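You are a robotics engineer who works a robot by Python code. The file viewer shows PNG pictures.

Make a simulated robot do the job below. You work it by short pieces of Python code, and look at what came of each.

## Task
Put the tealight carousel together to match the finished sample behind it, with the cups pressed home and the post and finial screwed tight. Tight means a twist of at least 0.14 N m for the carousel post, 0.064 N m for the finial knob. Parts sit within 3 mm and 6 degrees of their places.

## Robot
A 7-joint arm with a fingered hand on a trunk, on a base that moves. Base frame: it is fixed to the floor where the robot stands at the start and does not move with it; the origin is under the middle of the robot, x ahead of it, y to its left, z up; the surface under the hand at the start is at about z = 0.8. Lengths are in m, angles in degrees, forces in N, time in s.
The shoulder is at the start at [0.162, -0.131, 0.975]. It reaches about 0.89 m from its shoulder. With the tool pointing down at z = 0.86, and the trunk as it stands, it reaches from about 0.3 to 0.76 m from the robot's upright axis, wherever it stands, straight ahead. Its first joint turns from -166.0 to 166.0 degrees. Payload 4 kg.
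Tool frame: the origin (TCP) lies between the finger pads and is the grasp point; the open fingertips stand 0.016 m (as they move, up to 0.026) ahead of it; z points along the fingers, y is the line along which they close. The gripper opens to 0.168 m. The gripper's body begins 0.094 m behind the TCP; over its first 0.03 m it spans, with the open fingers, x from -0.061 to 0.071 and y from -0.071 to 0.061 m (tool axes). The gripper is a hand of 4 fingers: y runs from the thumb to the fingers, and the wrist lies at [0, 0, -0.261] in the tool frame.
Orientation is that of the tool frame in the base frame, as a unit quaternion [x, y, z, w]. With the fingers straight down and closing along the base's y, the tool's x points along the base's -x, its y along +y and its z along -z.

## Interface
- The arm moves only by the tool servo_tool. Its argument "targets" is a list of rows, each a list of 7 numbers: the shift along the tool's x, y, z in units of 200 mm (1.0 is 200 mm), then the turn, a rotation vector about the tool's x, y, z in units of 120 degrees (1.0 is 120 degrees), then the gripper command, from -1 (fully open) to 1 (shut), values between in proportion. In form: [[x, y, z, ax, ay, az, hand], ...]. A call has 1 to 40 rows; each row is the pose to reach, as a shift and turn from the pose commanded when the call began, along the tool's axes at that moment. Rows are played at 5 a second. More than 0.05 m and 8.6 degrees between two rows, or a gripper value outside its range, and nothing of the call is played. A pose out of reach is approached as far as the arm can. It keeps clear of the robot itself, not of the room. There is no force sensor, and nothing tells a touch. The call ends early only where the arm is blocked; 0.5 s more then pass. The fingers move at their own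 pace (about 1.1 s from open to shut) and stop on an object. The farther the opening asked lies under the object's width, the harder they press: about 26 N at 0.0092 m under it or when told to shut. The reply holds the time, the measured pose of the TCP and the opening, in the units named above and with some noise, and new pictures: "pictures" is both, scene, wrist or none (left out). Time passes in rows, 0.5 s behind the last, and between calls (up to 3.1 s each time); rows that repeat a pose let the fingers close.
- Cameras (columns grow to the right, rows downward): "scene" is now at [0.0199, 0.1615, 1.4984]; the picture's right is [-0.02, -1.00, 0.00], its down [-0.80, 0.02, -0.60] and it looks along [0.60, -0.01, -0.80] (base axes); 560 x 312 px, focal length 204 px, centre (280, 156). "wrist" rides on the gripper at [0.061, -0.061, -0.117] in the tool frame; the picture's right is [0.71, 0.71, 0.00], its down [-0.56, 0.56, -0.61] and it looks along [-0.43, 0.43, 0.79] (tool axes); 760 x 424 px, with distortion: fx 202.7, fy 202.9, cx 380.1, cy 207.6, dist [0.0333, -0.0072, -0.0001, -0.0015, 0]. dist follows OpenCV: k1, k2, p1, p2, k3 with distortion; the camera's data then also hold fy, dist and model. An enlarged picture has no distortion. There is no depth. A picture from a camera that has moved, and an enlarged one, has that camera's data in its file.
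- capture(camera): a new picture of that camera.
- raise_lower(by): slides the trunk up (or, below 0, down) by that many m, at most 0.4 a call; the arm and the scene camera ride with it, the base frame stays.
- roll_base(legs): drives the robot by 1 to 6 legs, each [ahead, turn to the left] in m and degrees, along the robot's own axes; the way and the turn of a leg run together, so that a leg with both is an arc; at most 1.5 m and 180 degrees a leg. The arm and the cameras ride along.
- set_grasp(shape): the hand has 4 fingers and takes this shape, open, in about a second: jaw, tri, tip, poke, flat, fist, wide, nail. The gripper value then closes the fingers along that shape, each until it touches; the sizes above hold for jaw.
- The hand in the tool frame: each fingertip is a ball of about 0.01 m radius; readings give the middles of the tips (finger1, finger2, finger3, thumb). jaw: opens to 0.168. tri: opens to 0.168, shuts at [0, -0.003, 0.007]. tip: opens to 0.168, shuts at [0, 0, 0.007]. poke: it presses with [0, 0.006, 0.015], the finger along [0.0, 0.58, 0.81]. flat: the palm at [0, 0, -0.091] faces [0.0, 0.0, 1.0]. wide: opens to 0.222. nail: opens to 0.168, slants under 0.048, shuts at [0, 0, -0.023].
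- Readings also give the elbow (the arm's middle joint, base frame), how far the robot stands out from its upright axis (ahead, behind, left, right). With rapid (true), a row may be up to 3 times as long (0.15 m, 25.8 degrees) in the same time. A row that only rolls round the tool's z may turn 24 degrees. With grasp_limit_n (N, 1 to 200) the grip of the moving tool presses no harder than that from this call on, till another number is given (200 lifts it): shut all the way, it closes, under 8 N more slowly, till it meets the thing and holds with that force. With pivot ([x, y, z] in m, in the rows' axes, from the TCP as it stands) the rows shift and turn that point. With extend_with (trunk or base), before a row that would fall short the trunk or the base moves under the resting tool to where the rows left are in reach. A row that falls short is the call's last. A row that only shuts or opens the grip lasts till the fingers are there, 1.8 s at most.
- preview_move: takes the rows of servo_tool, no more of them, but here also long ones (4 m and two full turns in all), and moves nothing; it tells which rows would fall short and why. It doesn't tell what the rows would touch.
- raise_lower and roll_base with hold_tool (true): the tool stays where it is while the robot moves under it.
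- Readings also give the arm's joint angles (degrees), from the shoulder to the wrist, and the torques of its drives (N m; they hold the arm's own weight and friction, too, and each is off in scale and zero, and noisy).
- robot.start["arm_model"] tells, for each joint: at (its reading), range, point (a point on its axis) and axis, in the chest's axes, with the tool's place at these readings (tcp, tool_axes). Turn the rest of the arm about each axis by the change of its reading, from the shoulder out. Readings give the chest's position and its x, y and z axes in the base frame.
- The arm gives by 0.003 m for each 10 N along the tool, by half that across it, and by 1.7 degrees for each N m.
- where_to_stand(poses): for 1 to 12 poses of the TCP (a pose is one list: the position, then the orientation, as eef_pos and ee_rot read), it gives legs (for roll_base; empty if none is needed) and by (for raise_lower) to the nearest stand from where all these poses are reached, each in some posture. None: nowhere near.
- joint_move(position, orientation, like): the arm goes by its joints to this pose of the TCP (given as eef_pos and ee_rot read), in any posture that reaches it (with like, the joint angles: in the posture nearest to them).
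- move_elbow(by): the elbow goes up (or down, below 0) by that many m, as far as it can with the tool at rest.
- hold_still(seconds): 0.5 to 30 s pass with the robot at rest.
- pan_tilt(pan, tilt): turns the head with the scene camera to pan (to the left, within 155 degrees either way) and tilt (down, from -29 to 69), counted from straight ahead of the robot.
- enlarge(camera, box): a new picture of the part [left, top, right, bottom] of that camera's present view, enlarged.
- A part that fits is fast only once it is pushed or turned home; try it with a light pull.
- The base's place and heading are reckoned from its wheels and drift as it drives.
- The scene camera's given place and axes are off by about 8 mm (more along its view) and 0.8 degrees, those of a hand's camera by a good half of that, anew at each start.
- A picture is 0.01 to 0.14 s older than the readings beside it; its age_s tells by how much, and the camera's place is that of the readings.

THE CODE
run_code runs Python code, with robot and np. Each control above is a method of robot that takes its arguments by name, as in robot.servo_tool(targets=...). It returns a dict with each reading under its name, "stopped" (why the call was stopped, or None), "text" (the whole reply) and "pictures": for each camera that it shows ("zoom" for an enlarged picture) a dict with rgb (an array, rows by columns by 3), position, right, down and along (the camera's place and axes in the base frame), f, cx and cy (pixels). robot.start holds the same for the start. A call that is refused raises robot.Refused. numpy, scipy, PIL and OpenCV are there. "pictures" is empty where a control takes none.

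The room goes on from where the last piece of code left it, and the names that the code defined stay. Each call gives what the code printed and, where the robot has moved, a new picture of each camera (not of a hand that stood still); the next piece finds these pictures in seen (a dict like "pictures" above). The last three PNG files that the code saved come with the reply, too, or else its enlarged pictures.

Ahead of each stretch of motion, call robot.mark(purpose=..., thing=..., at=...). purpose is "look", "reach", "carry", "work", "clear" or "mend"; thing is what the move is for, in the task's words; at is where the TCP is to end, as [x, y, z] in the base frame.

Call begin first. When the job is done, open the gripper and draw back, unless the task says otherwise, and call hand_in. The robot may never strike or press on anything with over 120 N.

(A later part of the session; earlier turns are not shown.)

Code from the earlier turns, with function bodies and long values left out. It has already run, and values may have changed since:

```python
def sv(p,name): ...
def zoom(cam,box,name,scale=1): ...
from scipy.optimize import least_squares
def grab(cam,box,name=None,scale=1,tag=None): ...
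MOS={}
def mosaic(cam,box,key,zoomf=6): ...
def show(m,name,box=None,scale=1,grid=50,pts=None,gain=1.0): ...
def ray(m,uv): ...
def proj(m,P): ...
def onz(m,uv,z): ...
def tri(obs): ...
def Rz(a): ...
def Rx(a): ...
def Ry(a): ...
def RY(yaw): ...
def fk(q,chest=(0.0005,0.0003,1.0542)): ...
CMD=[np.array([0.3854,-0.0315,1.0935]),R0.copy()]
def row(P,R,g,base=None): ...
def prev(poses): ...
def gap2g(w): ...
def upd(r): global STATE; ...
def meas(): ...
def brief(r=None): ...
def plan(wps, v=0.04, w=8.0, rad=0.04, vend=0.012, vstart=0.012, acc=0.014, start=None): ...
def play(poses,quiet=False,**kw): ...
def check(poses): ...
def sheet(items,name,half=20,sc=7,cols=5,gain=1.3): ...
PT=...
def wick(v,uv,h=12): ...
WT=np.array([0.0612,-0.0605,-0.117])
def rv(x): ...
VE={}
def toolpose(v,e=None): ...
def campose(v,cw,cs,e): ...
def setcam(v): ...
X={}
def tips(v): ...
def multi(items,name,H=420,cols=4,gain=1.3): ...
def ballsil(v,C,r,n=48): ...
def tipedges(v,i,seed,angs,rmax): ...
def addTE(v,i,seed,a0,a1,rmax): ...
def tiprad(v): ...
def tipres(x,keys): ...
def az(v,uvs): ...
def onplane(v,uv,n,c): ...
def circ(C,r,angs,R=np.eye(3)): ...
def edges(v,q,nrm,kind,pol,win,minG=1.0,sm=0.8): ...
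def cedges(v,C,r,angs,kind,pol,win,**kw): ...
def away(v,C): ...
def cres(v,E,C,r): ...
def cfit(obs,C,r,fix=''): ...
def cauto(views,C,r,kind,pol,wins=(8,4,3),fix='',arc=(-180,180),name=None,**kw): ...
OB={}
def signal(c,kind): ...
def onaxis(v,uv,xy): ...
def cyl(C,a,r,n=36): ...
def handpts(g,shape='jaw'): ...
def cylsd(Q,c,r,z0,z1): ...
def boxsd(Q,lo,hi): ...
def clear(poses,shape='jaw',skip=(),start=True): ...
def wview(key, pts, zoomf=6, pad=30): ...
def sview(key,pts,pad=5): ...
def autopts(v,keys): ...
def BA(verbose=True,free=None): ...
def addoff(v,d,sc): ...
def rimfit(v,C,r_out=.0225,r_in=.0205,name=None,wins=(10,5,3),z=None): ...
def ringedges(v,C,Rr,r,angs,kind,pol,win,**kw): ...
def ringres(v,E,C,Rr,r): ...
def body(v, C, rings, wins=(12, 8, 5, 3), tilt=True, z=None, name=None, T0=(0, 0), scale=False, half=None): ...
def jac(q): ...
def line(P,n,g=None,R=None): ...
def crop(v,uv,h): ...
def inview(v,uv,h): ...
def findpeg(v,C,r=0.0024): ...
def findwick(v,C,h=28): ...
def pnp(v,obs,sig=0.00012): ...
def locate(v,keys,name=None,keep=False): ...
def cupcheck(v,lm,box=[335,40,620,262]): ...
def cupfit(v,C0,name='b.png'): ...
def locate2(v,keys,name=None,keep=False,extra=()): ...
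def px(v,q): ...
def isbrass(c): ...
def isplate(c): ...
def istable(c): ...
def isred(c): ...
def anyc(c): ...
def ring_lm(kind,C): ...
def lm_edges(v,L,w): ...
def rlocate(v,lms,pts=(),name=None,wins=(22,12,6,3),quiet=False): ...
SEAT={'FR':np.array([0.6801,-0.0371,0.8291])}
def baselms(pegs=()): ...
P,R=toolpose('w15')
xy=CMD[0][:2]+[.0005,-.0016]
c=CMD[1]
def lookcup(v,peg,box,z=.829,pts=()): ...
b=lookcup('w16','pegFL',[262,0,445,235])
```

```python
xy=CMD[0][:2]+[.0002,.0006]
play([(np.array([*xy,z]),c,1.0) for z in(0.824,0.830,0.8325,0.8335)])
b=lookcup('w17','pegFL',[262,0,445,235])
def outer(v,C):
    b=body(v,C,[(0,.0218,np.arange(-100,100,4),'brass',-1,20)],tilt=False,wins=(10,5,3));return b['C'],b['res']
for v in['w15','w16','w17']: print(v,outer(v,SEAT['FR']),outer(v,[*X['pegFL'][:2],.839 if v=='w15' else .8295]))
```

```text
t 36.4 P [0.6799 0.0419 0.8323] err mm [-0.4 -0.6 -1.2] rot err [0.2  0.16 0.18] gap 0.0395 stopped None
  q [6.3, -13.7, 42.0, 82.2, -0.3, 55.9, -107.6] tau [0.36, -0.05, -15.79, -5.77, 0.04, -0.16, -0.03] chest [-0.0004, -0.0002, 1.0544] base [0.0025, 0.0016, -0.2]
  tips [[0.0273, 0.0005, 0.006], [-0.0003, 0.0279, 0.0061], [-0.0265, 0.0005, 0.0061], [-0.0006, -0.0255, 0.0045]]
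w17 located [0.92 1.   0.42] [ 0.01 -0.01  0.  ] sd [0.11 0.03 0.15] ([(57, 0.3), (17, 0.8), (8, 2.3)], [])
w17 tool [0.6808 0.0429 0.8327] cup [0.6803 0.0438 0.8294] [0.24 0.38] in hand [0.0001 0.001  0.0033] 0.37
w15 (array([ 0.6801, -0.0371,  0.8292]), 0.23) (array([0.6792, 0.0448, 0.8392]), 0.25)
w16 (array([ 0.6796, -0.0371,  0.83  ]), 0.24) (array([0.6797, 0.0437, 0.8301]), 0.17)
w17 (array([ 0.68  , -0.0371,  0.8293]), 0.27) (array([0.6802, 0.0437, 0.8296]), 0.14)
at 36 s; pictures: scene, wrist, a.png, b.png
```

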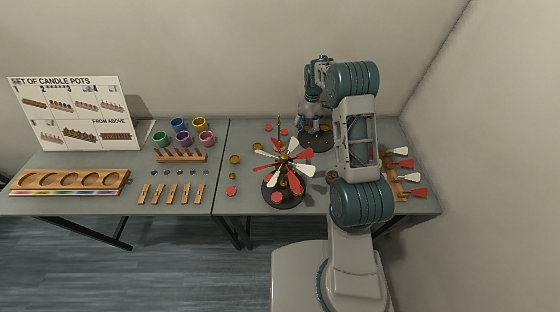

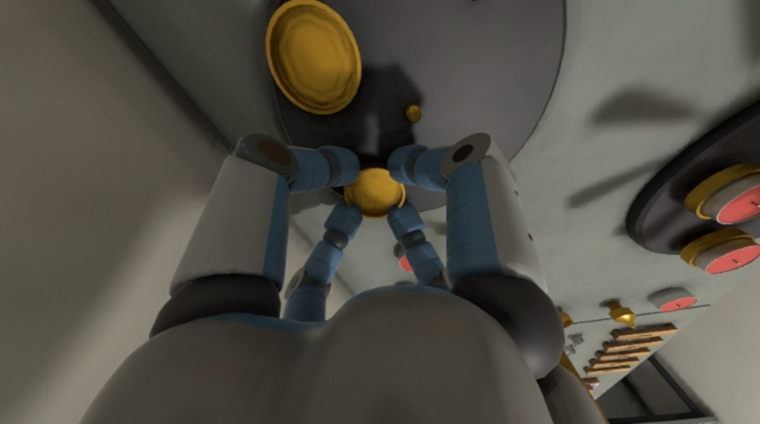

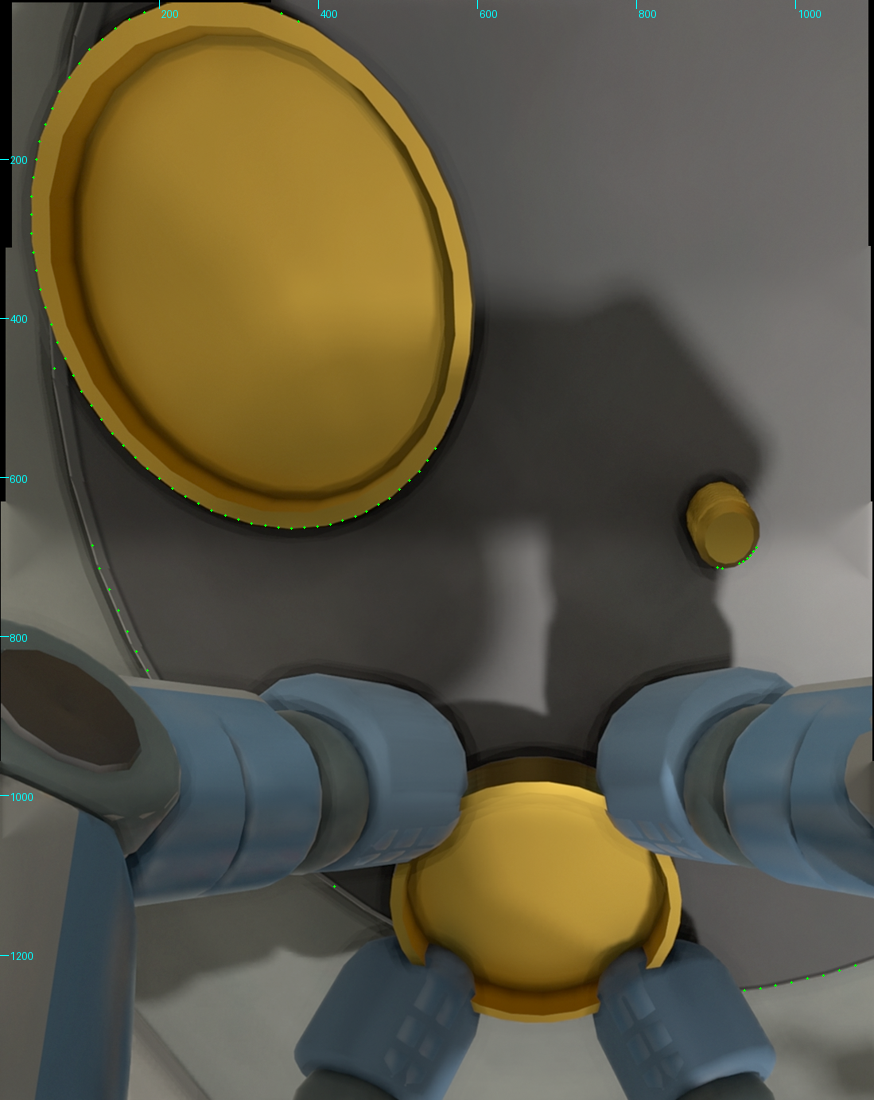

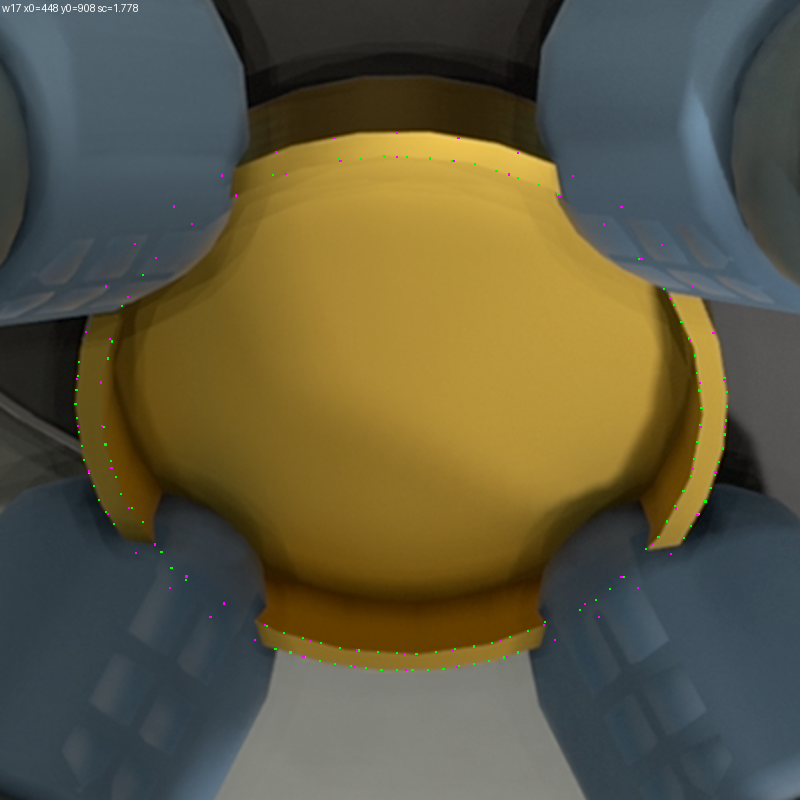

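```python
play([(np.array([*xy,z]),c,1.0) for z in(0.824,0.8135,0.8135,0.823,0.830)],quiet=True)
SEAT['FL']=np.array([0.6801,0.0437,0.8291])
g=gap2g(0.054)
robot.mark(purpose='clear',thing='cup',at=[0.683,0.05,0.87])
play([(CMD[0],c,g),(CMD[0]+[0,0,.002],c,g)],quiet=True)
for k in['cupB','cupC']: print(k,OB[k],cauto(['s0','w14'],OB[k],.0218,'brass',-1,arc=(-70,70),fix='r',wins=(14,8,4,3)))
A=OB['cupB']
for yaw in(-45,-20,45,135,-135):
    print(yaw,end=' ');clear([(np.array([A[0],A[1],z]),RY(yaw),gap2g(.06)) for z in(.82,.87,.92,.97,1.02)],start=False)
A=OB['cupC']
for yaw in(-45,0,45):
    print(yaw,end=' ');clear([(np.array([A[0],A[1],z]),RY(yaw),gap2g(.06)) for z in(.82,.87,.92,.97,1.02)],start=False)
```

```text
cupB [0.5811 0.267  0.817 ] (array([0.5807, 0.2667, 0.8174]), np.float64(0.0218), 0.21)
cupC [0.5149 0.3577 0.817 ] (array([0.5145, 0.3569, 0.8172]), np.float64(0.0218), 0.28)
-45 clear: {'post': (23, [0.58, 0.27, 0.84]), 'sample': 31, 'wall': 133, 'rack': 327, 'pots': 108}
-20 clear: {'post': (17, [0.58, 0.27, 0.9]), 'sample': (11, [0.58, 0.27, 0.85]), 'wall': 117, 'rack': 311, 'pots': 92}
45 clear: {'post': (-16, [0.58, 0.27, 0.84]), 'sample': 40, 'wall': 133, 'rack': 298, 'pots': 108}
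135 clear: {'post': (23, [0.58, 0.27, 0.84]), 'sample': 40, 'wall': 86, 'rack': 327, 'pots': 108}
-135 clear: {'post': (23, [0.58, 0.27, 0.84]), 'sample': 40, 'wall': 133, 'rack': 327, 'pots': 100}
-45 clear: {'post': 114, 'sample': 54, 'wall': 199, 'rack': 418, 'pots': (19, [0.51, 0.36, 0.84])}
0 clear: {'post': 112, 'sample': 29, 'wall': 179, 'rack': 398, 'pots': (1, [0.51, 0.36, 0.84])}
45 clear: {'post': 92, 'sample': 44, 'wall': 199, 'rack': 384, 'pots': (19, [0.51, 0.36, 0.84])}
at 39 s; pictures: scene, wrist
```

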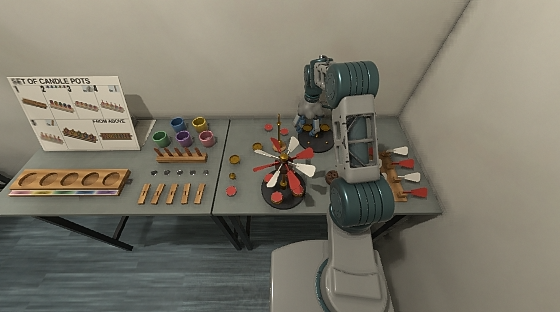

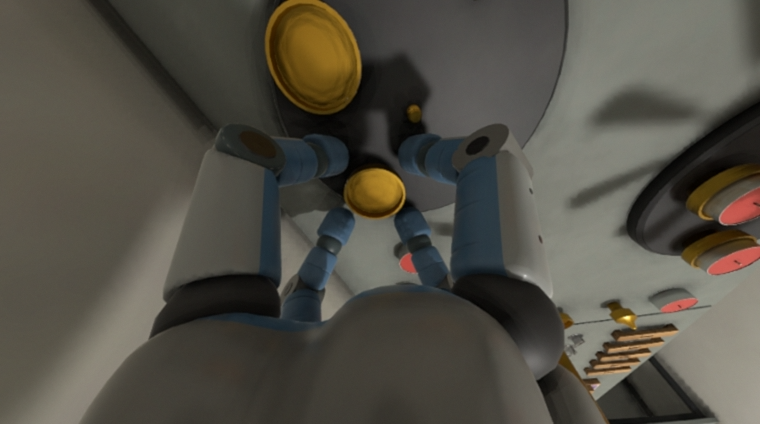

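```python
A=np.array([0.5809,0.2668]);x0,y0=CMD[0][:2]
ps=plan([([x0,y0,0.87],None,None),([0.655,0.07,1.03],RY(-5),None),([A[0]+.005,A[1],1.035],RY(-43),gap2g(.062)),([A[0],A[1],0.93],RY(-45),None),([A[0],A[1],0.8195],None,None)],rad=[0.03,0.07,0.06,0.03],vend=0.006,v=0.045)
if clear(ps)>0.01 and check(ps):
    robot.mark(purpose='reach',thing='cup',at=[A[0],A[1],0.82]);play(ps)
```

```text
clear: {'post': (21, [0.63, 0.15, 1.03]), 'sample': 31, 'wall': (22, [0.68, 0.04, 0.84]), 'rack': 137, 'pots': 107}
18 rows: every row is in reach
t 43.1 P [0.5815 0.2651 0.8194] err mm [ 0.6 -1.7 -0.1] rot err [-0.15 -0.06  0.08] gap 0.0616 stopped None
  q [-21.9, -7.3, 36.1, 96.0, 0.2, 47.9, -16.0] tau [0.52, 0.1, -13.88, -4.68, -0.01, -0.04, -0.03] chest [0.0, -0.0006, 1.0549] base [0.0025, 0.0016, -0.2]
  tips [[0.0399, 0.0005, 0.0073], [0.0008, 0.0414, 0.0072], [-0.0404, -0.0002, 0.0073], [0.0001, -0.0401, 0.0067]]
at 43 s; pictures: scene, wrist
```

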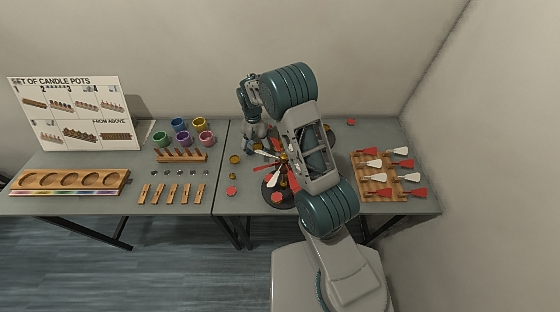

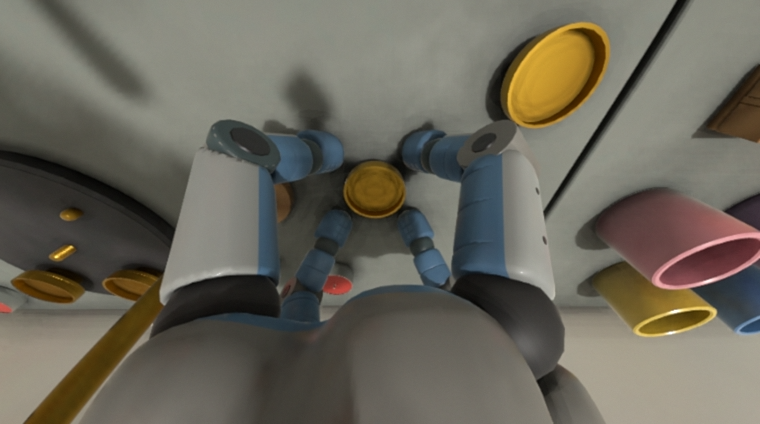

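```python
mosaic('wrist',[0,195,170,325],'w18');setcam('w18');show('w18','c.png',scale=1.3,gain=1.5,grid=0)
P0=CMD[0].copy();R=CMD[1];T=X['pegNL']
play([(P0,R,1.0)],quiet=True)
ps=plan([([P0[0],P0[1]+.003,0.93],None,None),([P0[0]+.005,P0[1],1.045],None,None),([T[0]+.005,T[1]+.01,1.045],RY(-35),None),([T[0],T[1],0.92],RY(-32),None),([T[0],T[1]-.001,0.8435],None,None)],rad=[0.03,0.06,0.06,0.03],vend=0.006,v=0.045)
if clear(ps)>0.01 and check(ps):
    robot.mark(purpose='carry',thing='cup',at=[T[0],T[1],0.832]);play(ps)
```

```text
clear: {'post': (23, [0.58, 0.27, 0.83]), 'sample': 31, 'wall': 113, 'rack': 115, 'pots': 123}
17 rows: every row is in reach
t 48.3 P [0.6004 0.0442 0.8426] err mm [ 1.4  1.7 -0.9] rot err [-0.19  0.17 -0.16] gap 0.0388 stopped None
  q [-1.1, -5.3, 25.2, 108.4, 0.2, 46.4, -51.7] tau [0.49, 0.03, -11.98, -4.69, 0.0, -0.02, 0.02] chest [0.0001, -0.0006, 1.0549] base [0.0025, 0.0016, -0.2]
  tips [[0.0283, -0.0001, 0.0058], [0.0, 0.0271, 0.0063], [-0.0262, 0.0002, 0.0058], [0.0004, -0.0267, 0.006]]
at 48 s; pictures: scene, wrist, c.png
```

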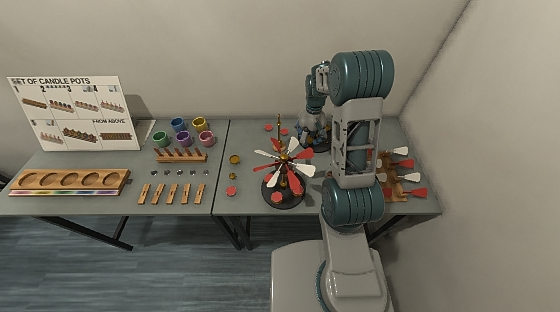

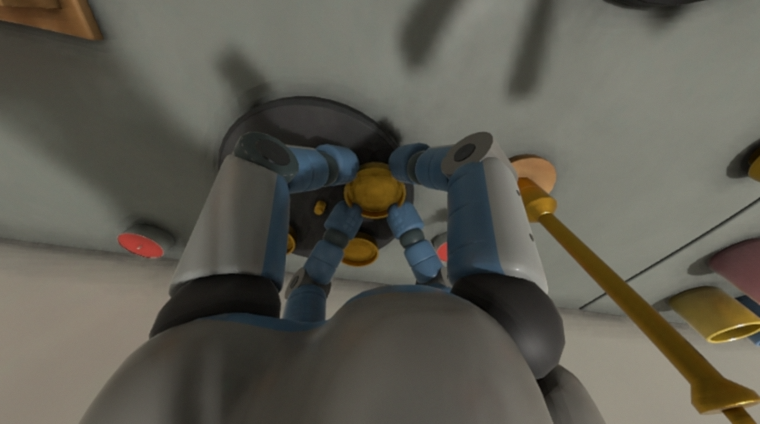

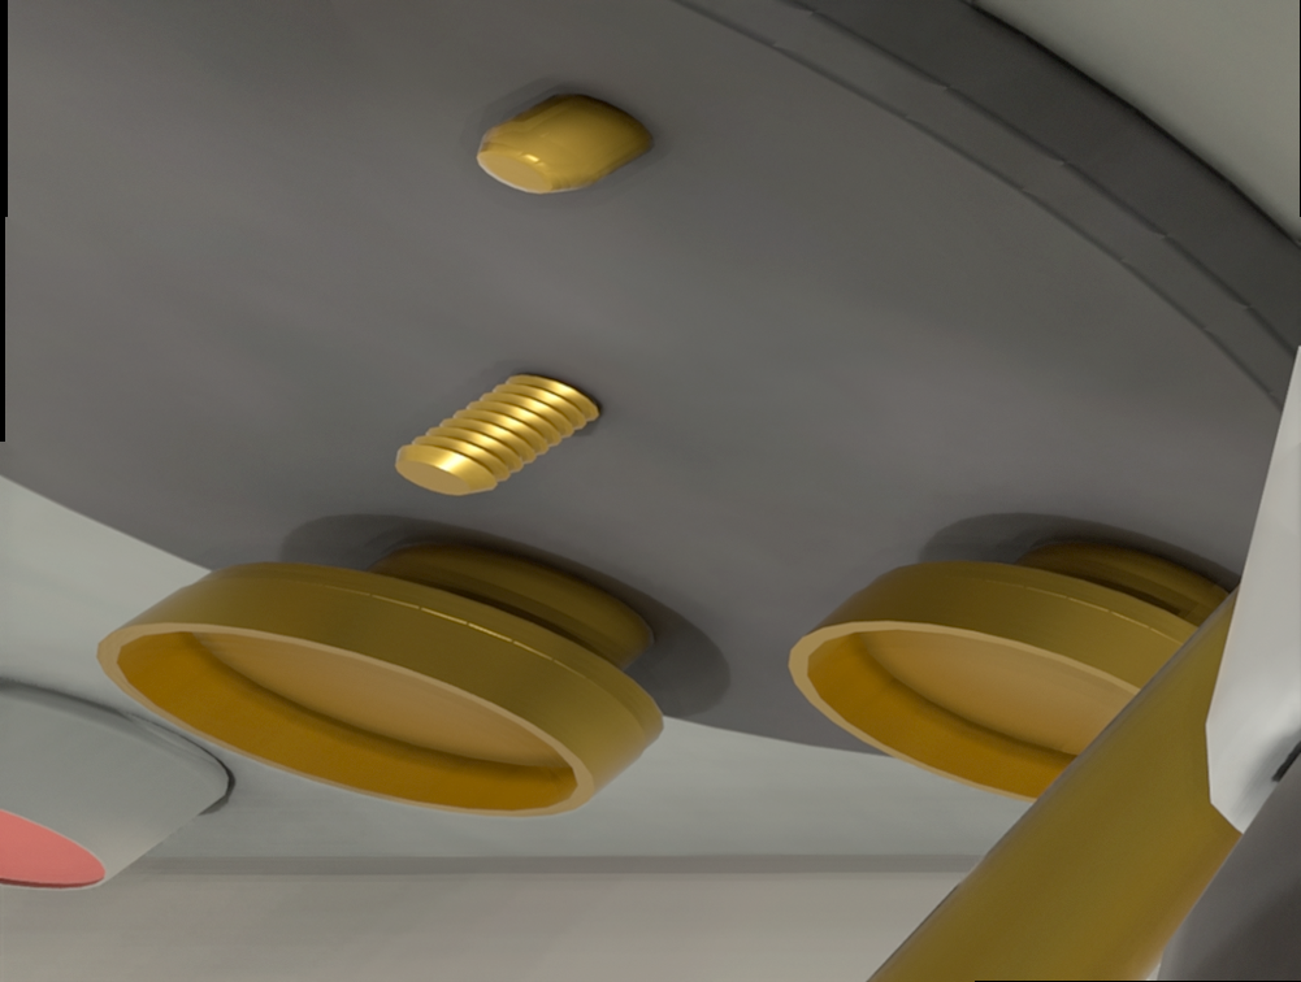

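```python
mosaic('wrist',[280,90,415,272],'w19');setcam('w19');mosaic('wrist',[90,205,216,275],'w19b');setcam('w19b')
def baselms(pegs=()): return [ring_lm('cup',c) for c in SEAT.values()]+[ring_lm('base',X['stud']),ring_lm('stud',X['stud'])]+[ring_lm('peg',X[p]) for p in pegs]
rlocate('w19',baselms(),['wickR'],'a.png')
P,R=toolpose('w19');b=cupfit('w19',P+R@[0,.0005,.003])
print('bottom - peg',1000*(b['C']-b['R'][:,2]*.0168-X['pegNL']))
C=X['stud'];multi([('w19',proj('w19',C),90,[proj('w19',circ(C,.003,np.arange(0,360,15))),proj('w19',circ([C[0],C[1],.812],.004,np.arange(0,360,15)))])],'c.png',600,1)
```

```text
w19 located [-0.14  0.18  1.64] [-0.06 -0.05 -0.02] sd [0.22 0.15 0.23] ([(4, 0.6), (1, 2.0), (16, 1.6), (17, 0.6)], [0.7])
w19 tool [0.6003 0.0444 0.8442] cup [0.5997 0.0454 0.8417] [-1.45  0.72] in hand [0.001  0.0006 0.0025] 0.33
bottom - peg [0.4715 1.3858 5.6221]
at 48 s; pictures: a.png, b.png, c.png
```

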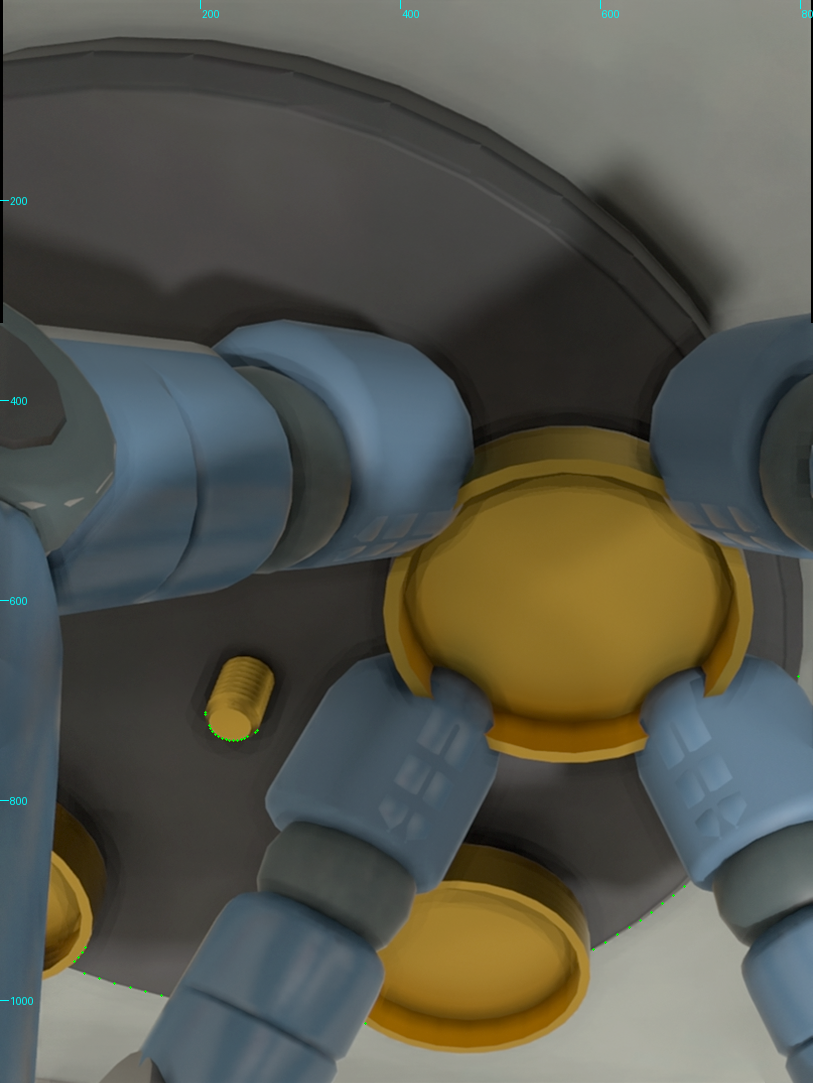

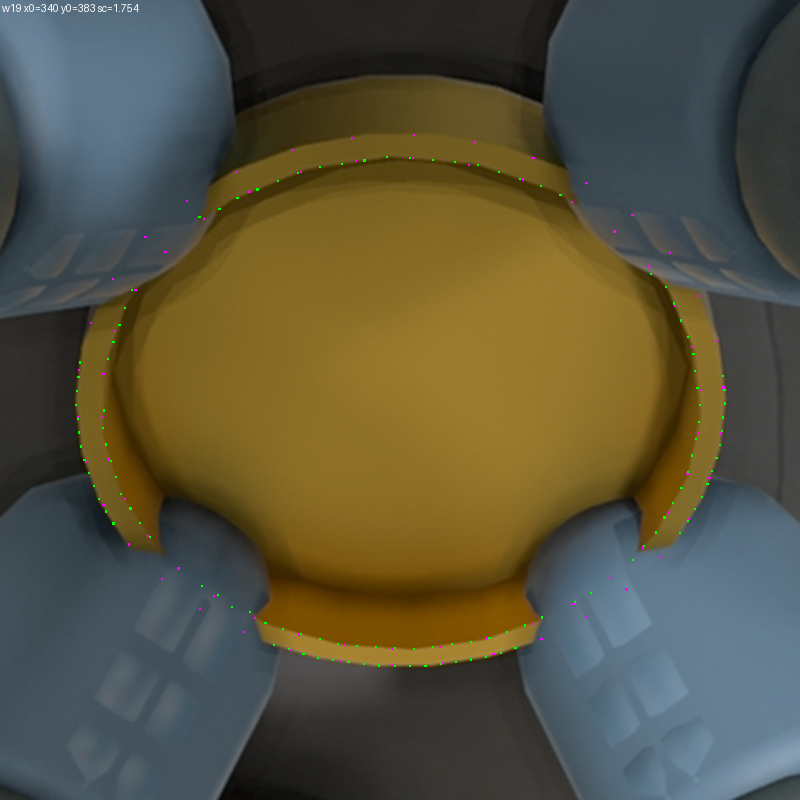

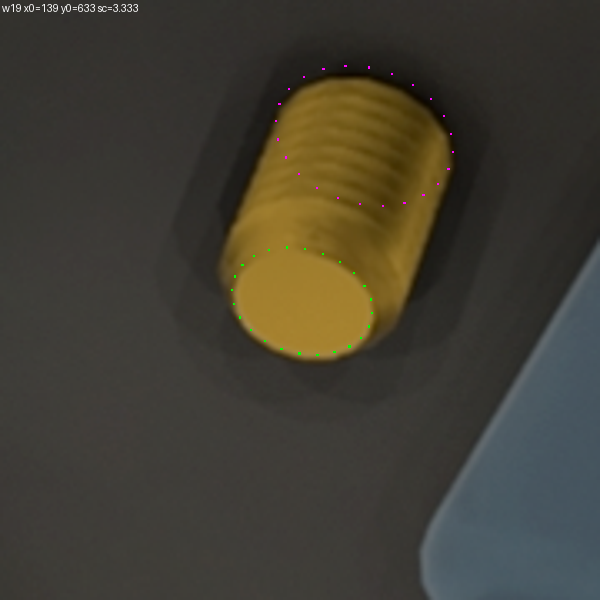

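```python
robot.mark(purpose='work',thing='cup',at=[0.5995,0.043,0.831])
xy=CMD[0][:2]+[-.0003,-.0014];c=CMD[1]
play([(np.array([*xy,z]),c,1.0) for z in(0.8415,0.838,0.834,0.830,0.824,0.818,0.8135)])
def baselms(pegs=()): return [dict(ring_lm('cup',c),out=istable) for c in SEAT.values()]+[ring_lm('base',X['stud']),dict(ring_lm('stud',X['stud']),sig=5)]+[ring_lm('peg',X[p]) for p in pegs]
b=lookcup('w20','pegNL',[280,90,415,290]);print(outer('w20',SEAT['FL']))
```

```text
t 50.0 P [0.6    0.041  0.8286] err mm [ 1.3 -0.1 15.1] rot err [ 0.28 -0.68  0.06] gap 0.0392 stopped None
  q [-0.6, -5.3, 27.3, 109.3, -0.4, 42.8, -51.9] tau [1.48, 0.85, 0.79, 2.4, 0.49, -0.1, -0.05] chest [-0.0019, -0.0003, 1.0552] base [0.0025, 0.0016, -0.2]
  tips [[0.0283, -0.0001, 0.0058], [0.0001, 0.0268, 0.0056], [-0.0262, 0.0002, 0.0058], [0.0004, -0.0267, 0.006]]
w20 located [0.08 1.88 0.29] [0.   0.01 0.03] sd [0.31 0.12 0.21] ([(5, 0.4), (39, 0.1), (14, 1.9), (11, 1.4)], [])
w20 tool [0.6001 0.0429 0.8289] cup [0.5995 0.0437 0.8289] [-0.12  0.07] in hand [0.001  0.0004 0.    ] 0.38
(array([0.6807, 0.0438, 0.8287]), 0.1)
at 50 s; pictures: scene, wrist, a.png, b.png
```

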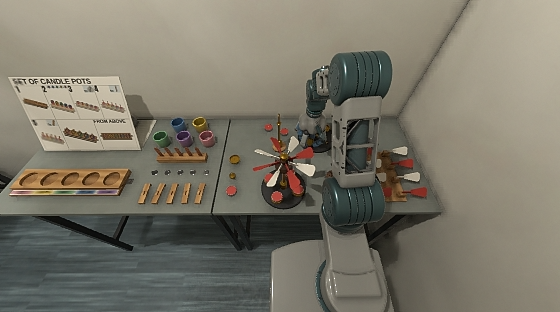

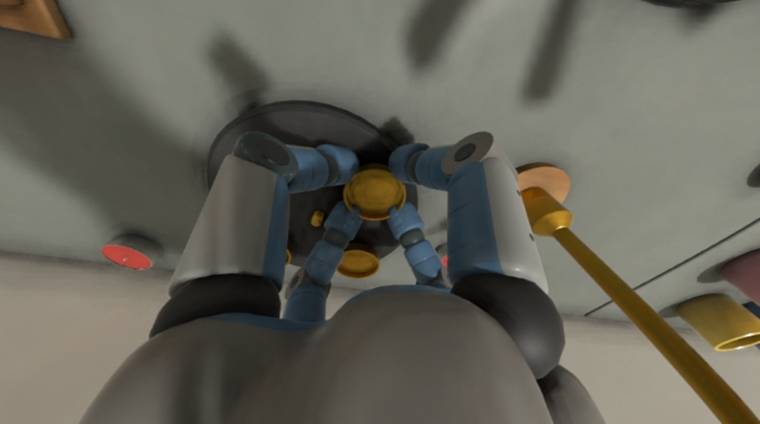

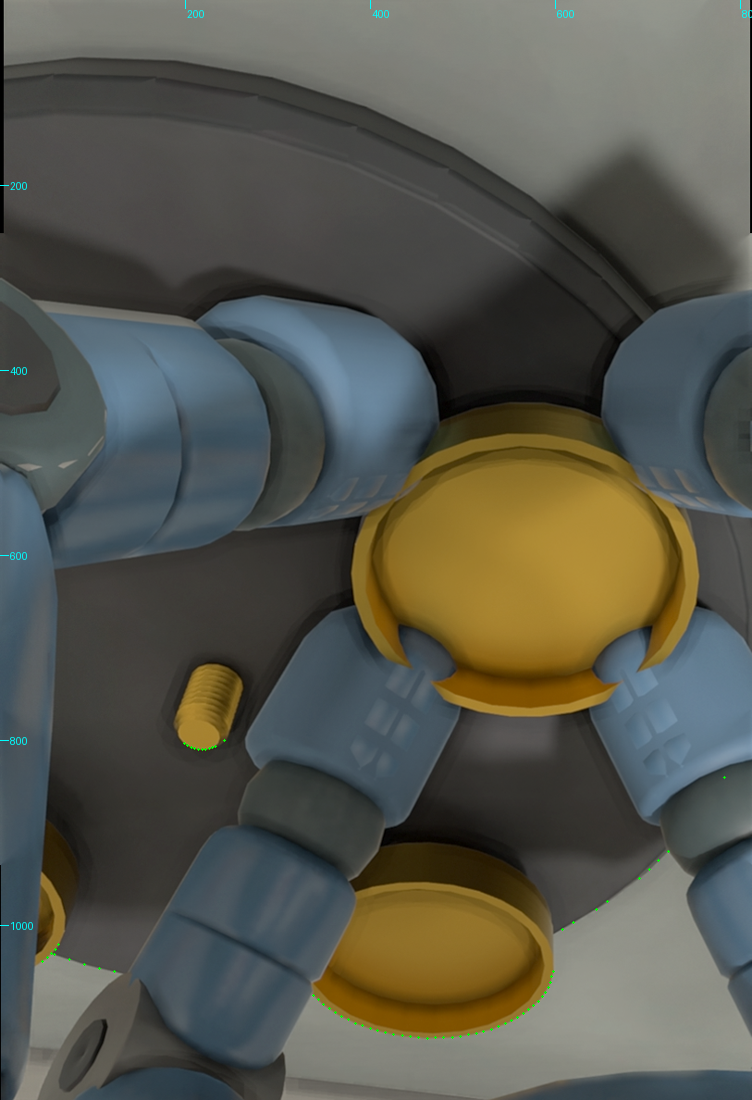

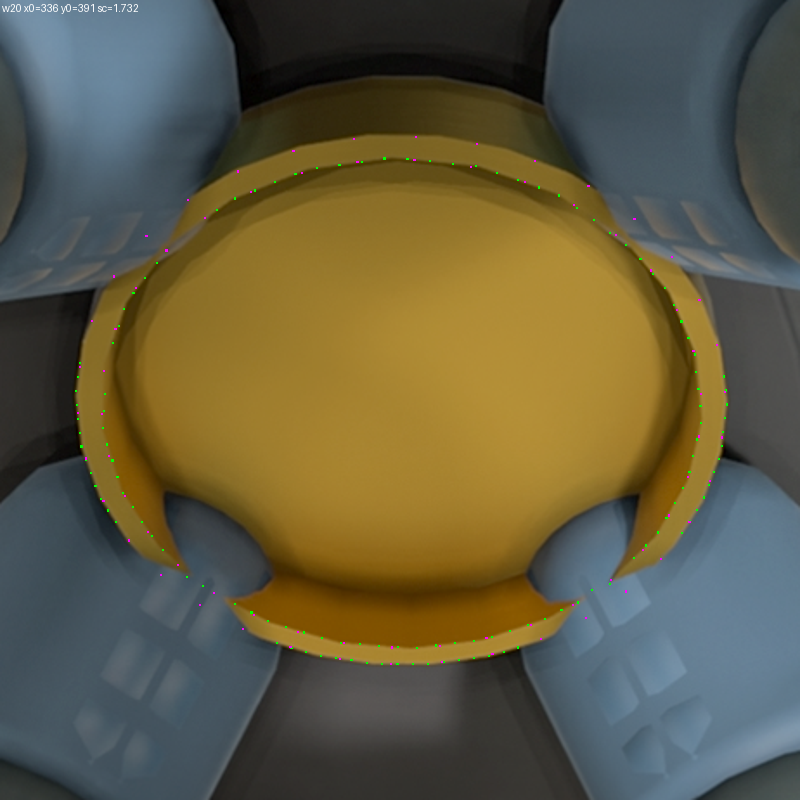

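```python
xy=CMD[0][:2]+[.0008,.001]
play([(np.array([*xy,z]),c,1.0) for z in(0.821,0.828,0.831,0.8325)])
b=lookcup('w21','pegNL',[280,90,415,290]);print(outer('w21',SEAT['FL']))
```

```text
t 50.9 P [0.5989 0.043  0.8319] err mm [-0.6  0.9 -0.6] rot err [ 0.14  0.08 -0.05] gap 0.039 stopped None
  q [-0.7, -5.3, 26.7, 109.0, -0.3, 44.3, -51.7] tau [0.63, -0.06, -13.38, -5.06, -0.07, 0.32, -0.06] chest [0.0005, 0.0007, 1.0546] base [0.0025, 0.0016, -0.2]
  tips [[0.028, -0.0005, 0.0059], [0.0001, 0.0268, 0.0056], [-0.0262, 0.0002, 0.0058], [0.0004, -0.0267, 0.006]]
w21 located [ 0.97 -0.02 -0.4 ] [0.   0.   0.01] sd [0.3  0.12 0.22] ([(6, 0.5), (40, 0.1), (14, 1.8), (10, 1.7)], [])
w21 tool [0.5999 0.043  0.8315] cup [0.5992 0.0437 0.8291] [-0.26  0.09] in hand [0.001  0.0002 0.0024] 0.39
(array([0.6802, 0.0437, 0.8291]), 0.08)
at 51 s; pictures: scene, wrist, a.png, b.png
```

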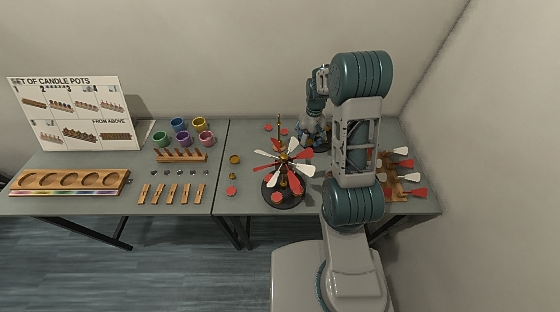

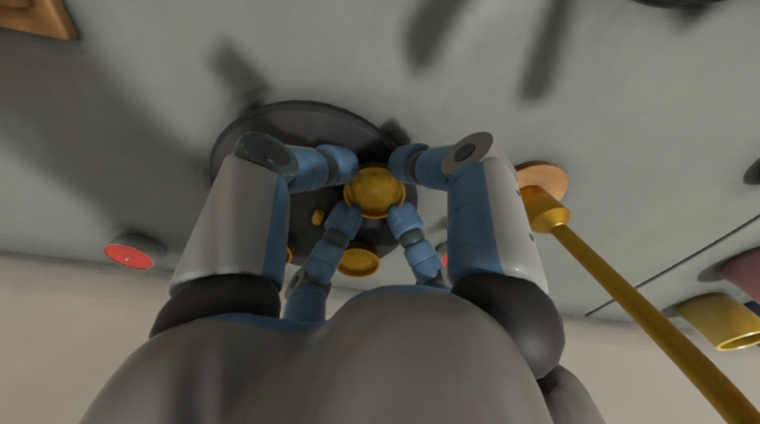

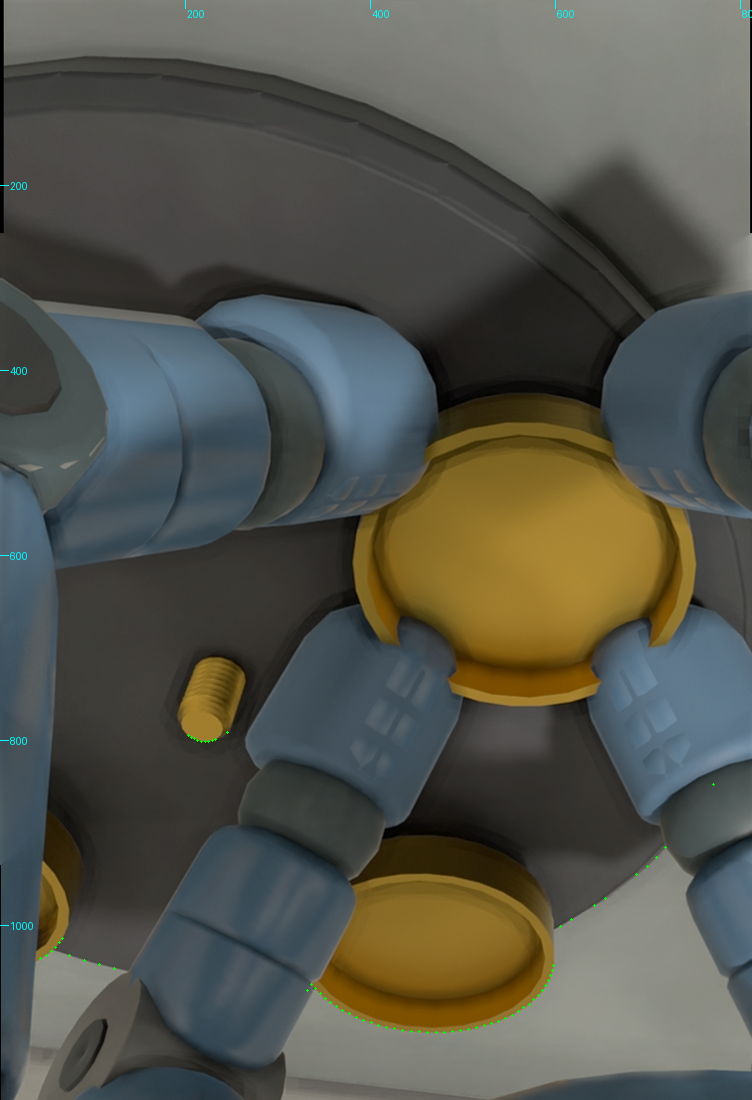

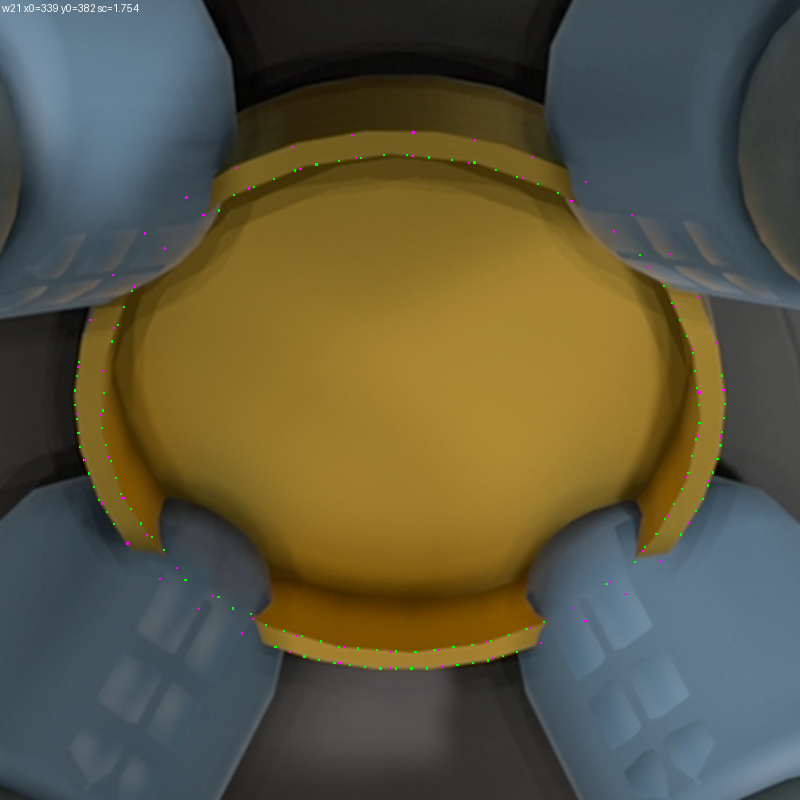

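```python
SEAT['NL']=np.array([0.5993,0.0437,0.8291]);g=gap2g(0.054)
robot.mark(purpose='clear',thing='cup',at=[0.6,0.04,0.9])
play([(CMD[0]-[0,0,.003],c,1.0),(CMD[0]-[0,0,.003],c,g)],quiet=True)
A=np.array([0.5147,0.3572]);x0,y0=CMD[0][:2]
ps=plan([([x0,y0-.003,0.92],None,None),([0.595,0.045,1.045],None,None),([A[0]+.015,A[1]-.01,1.045],RY(-43),gap2g(.062)),([A[0],A[1],0.93],RY(-45),None),([A[0],A[1]+.001,0.8198],None,None)],rad=[0.03,0.06,0.08,0.03],vend=0.006,v=0.045)
if clear(ps)>0.01 and check(ps):
    robot.mark(purpose='reach',thing='cup',at=[A[0],A[1],0.82]);play(ps)
```

```text
clear: {'post': 33, 'sample': 51, 'wall': 106, 'rack': 96, 'pots': (16, [0.51, 0.36, 0.82])}
20 rows: every row is in reach
t 56.8 P [0.515  0.3583 0.8201] err mm [0.3 0.1 0.3] rot err [-0.06  0.15 -0.18] gap 0.0627 stopped None
  q [-31.0, -10.2, 35.2, 97.6, 0.0, 47.3, -3.6] tau [0.75, -0.12, -13.89, -4.71, -0.02, -0.03, -0.01] chest [0.0006, 0.0011, 1.0567] base [0.0025, 0.0016, -0.2]
  tips [[0.0391, 0.0002, 0.0067], [-0.0001, 0.0402, 0.0078], [-0.0399, 0.0004, 0.0057], [-0.0002, -0.0397, 0.006]]
at 57 s; pictures: scene, wrist
```

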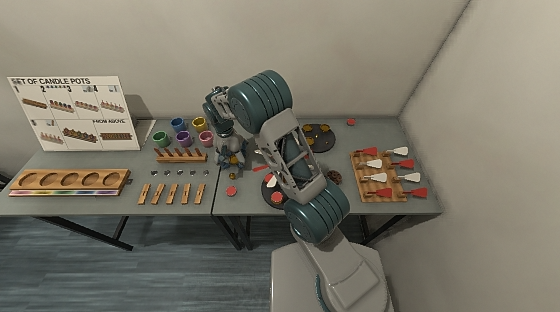

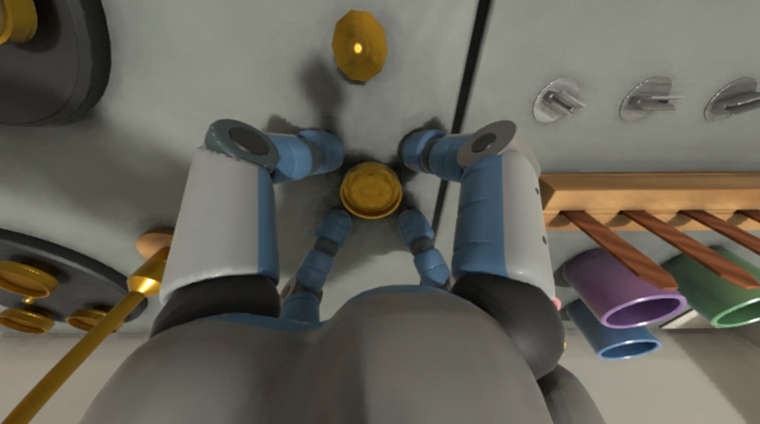

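```python
mosaic('wrist',[300,5,426,225],'w22');setcam('w22');show('w22','c.png',[100,0,650,520],1.8,gain=1.3)
b=cupfit('w22',[A[0],A[1],.8165])
P0=CMD[0]+[0,-.001,0];R=CMD[1];T=X['pegNR']
play([(P0,R,1.0)],quiet=True)
ps=plan([([P0[0],P0[1],0.92],None,None),([P0[0]+.015,P0[1]-.01,1.045],None,None),([T[0]-.005,T[1]+.05,1.045],RY(-35),None),([T[0],T[1],0.91],RY(-30),None),([T[0]-.0005,T[1]-.001,0.8435],None,None)],rad=[0.03,0.08,0.08,0.03],vend=0.006,v=0.045)
if clear(ps)>0.01 and check(ps):
    robot.mark(purpose='carry',thing='cup',at=[T[0],T[1],0.832]);play(ps)
    mosaic('wrist',[280,90,490,272],'w23');setcam('w23')
    rlocate('w23',baselms(),['wickR'],'a.png')
    P,R=toolpose('w23');b=cupfit('w23',P+R@[0,.0005,.003])
    print('bottom - peg',1000*(b['C']-b['R'][:,2]*.0168-X['pegNR']))
```

```text
w22 tool [0.515  0.3583 0.8201] cup [0.5145 0.3566 0.8176] [ 0.08 -0.03] in hand [-0.0008 -0.0016  0.0025] 0.39
clear: {'post': 35, 'sample': 66, 'wall': 116, 'rack': 40, 'pots': 33}
20 rows: every row is in reach
t 62.9 P [ 0.5988 -0.0382  0.8428] err mm [ 0.2 -0.2 -0.7] rot err [ 0.06  0.22 -0.27] gap 0.0406 stopped None
  q [6.9, -4.2, 25.2, 108.9, -0.1, 46.1, -62.4] tau [0.1, 0.01, -12.09, -5.28, 0.04, -0.01, 0.0] chest [0.0006, 0.001, 1.0567] base [0.0025, 0.0016, -0.2]
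  tips [[0.0276, -0.0009, 0.0065], [-0.0004, 0.0264, 0.0065], [-0.0278, 0.0003, 0.0058], [-0.0005, -0.0278, 0.0052]]
w23 located [-0.32  0.85 -0.27] [0.01 0.   0.03] sd [0.27 0.15 0.23] ([(35, 0.3), (1, 0.7), (2, 0.2), (16, 1.8)], [])
w23 tool [ 0.5985 -0.0374  0.8425] cup [ 0.5988 -0.0378  0.8399] [-0.92 -0.34] in hand [-0.0005 -0.0002  0.0026] 0.37
bottom - peg [-0.2361 -1.0175  3.8978]
at 63 s; pictures: scene, wrist, c.png, a.png, b.png
```

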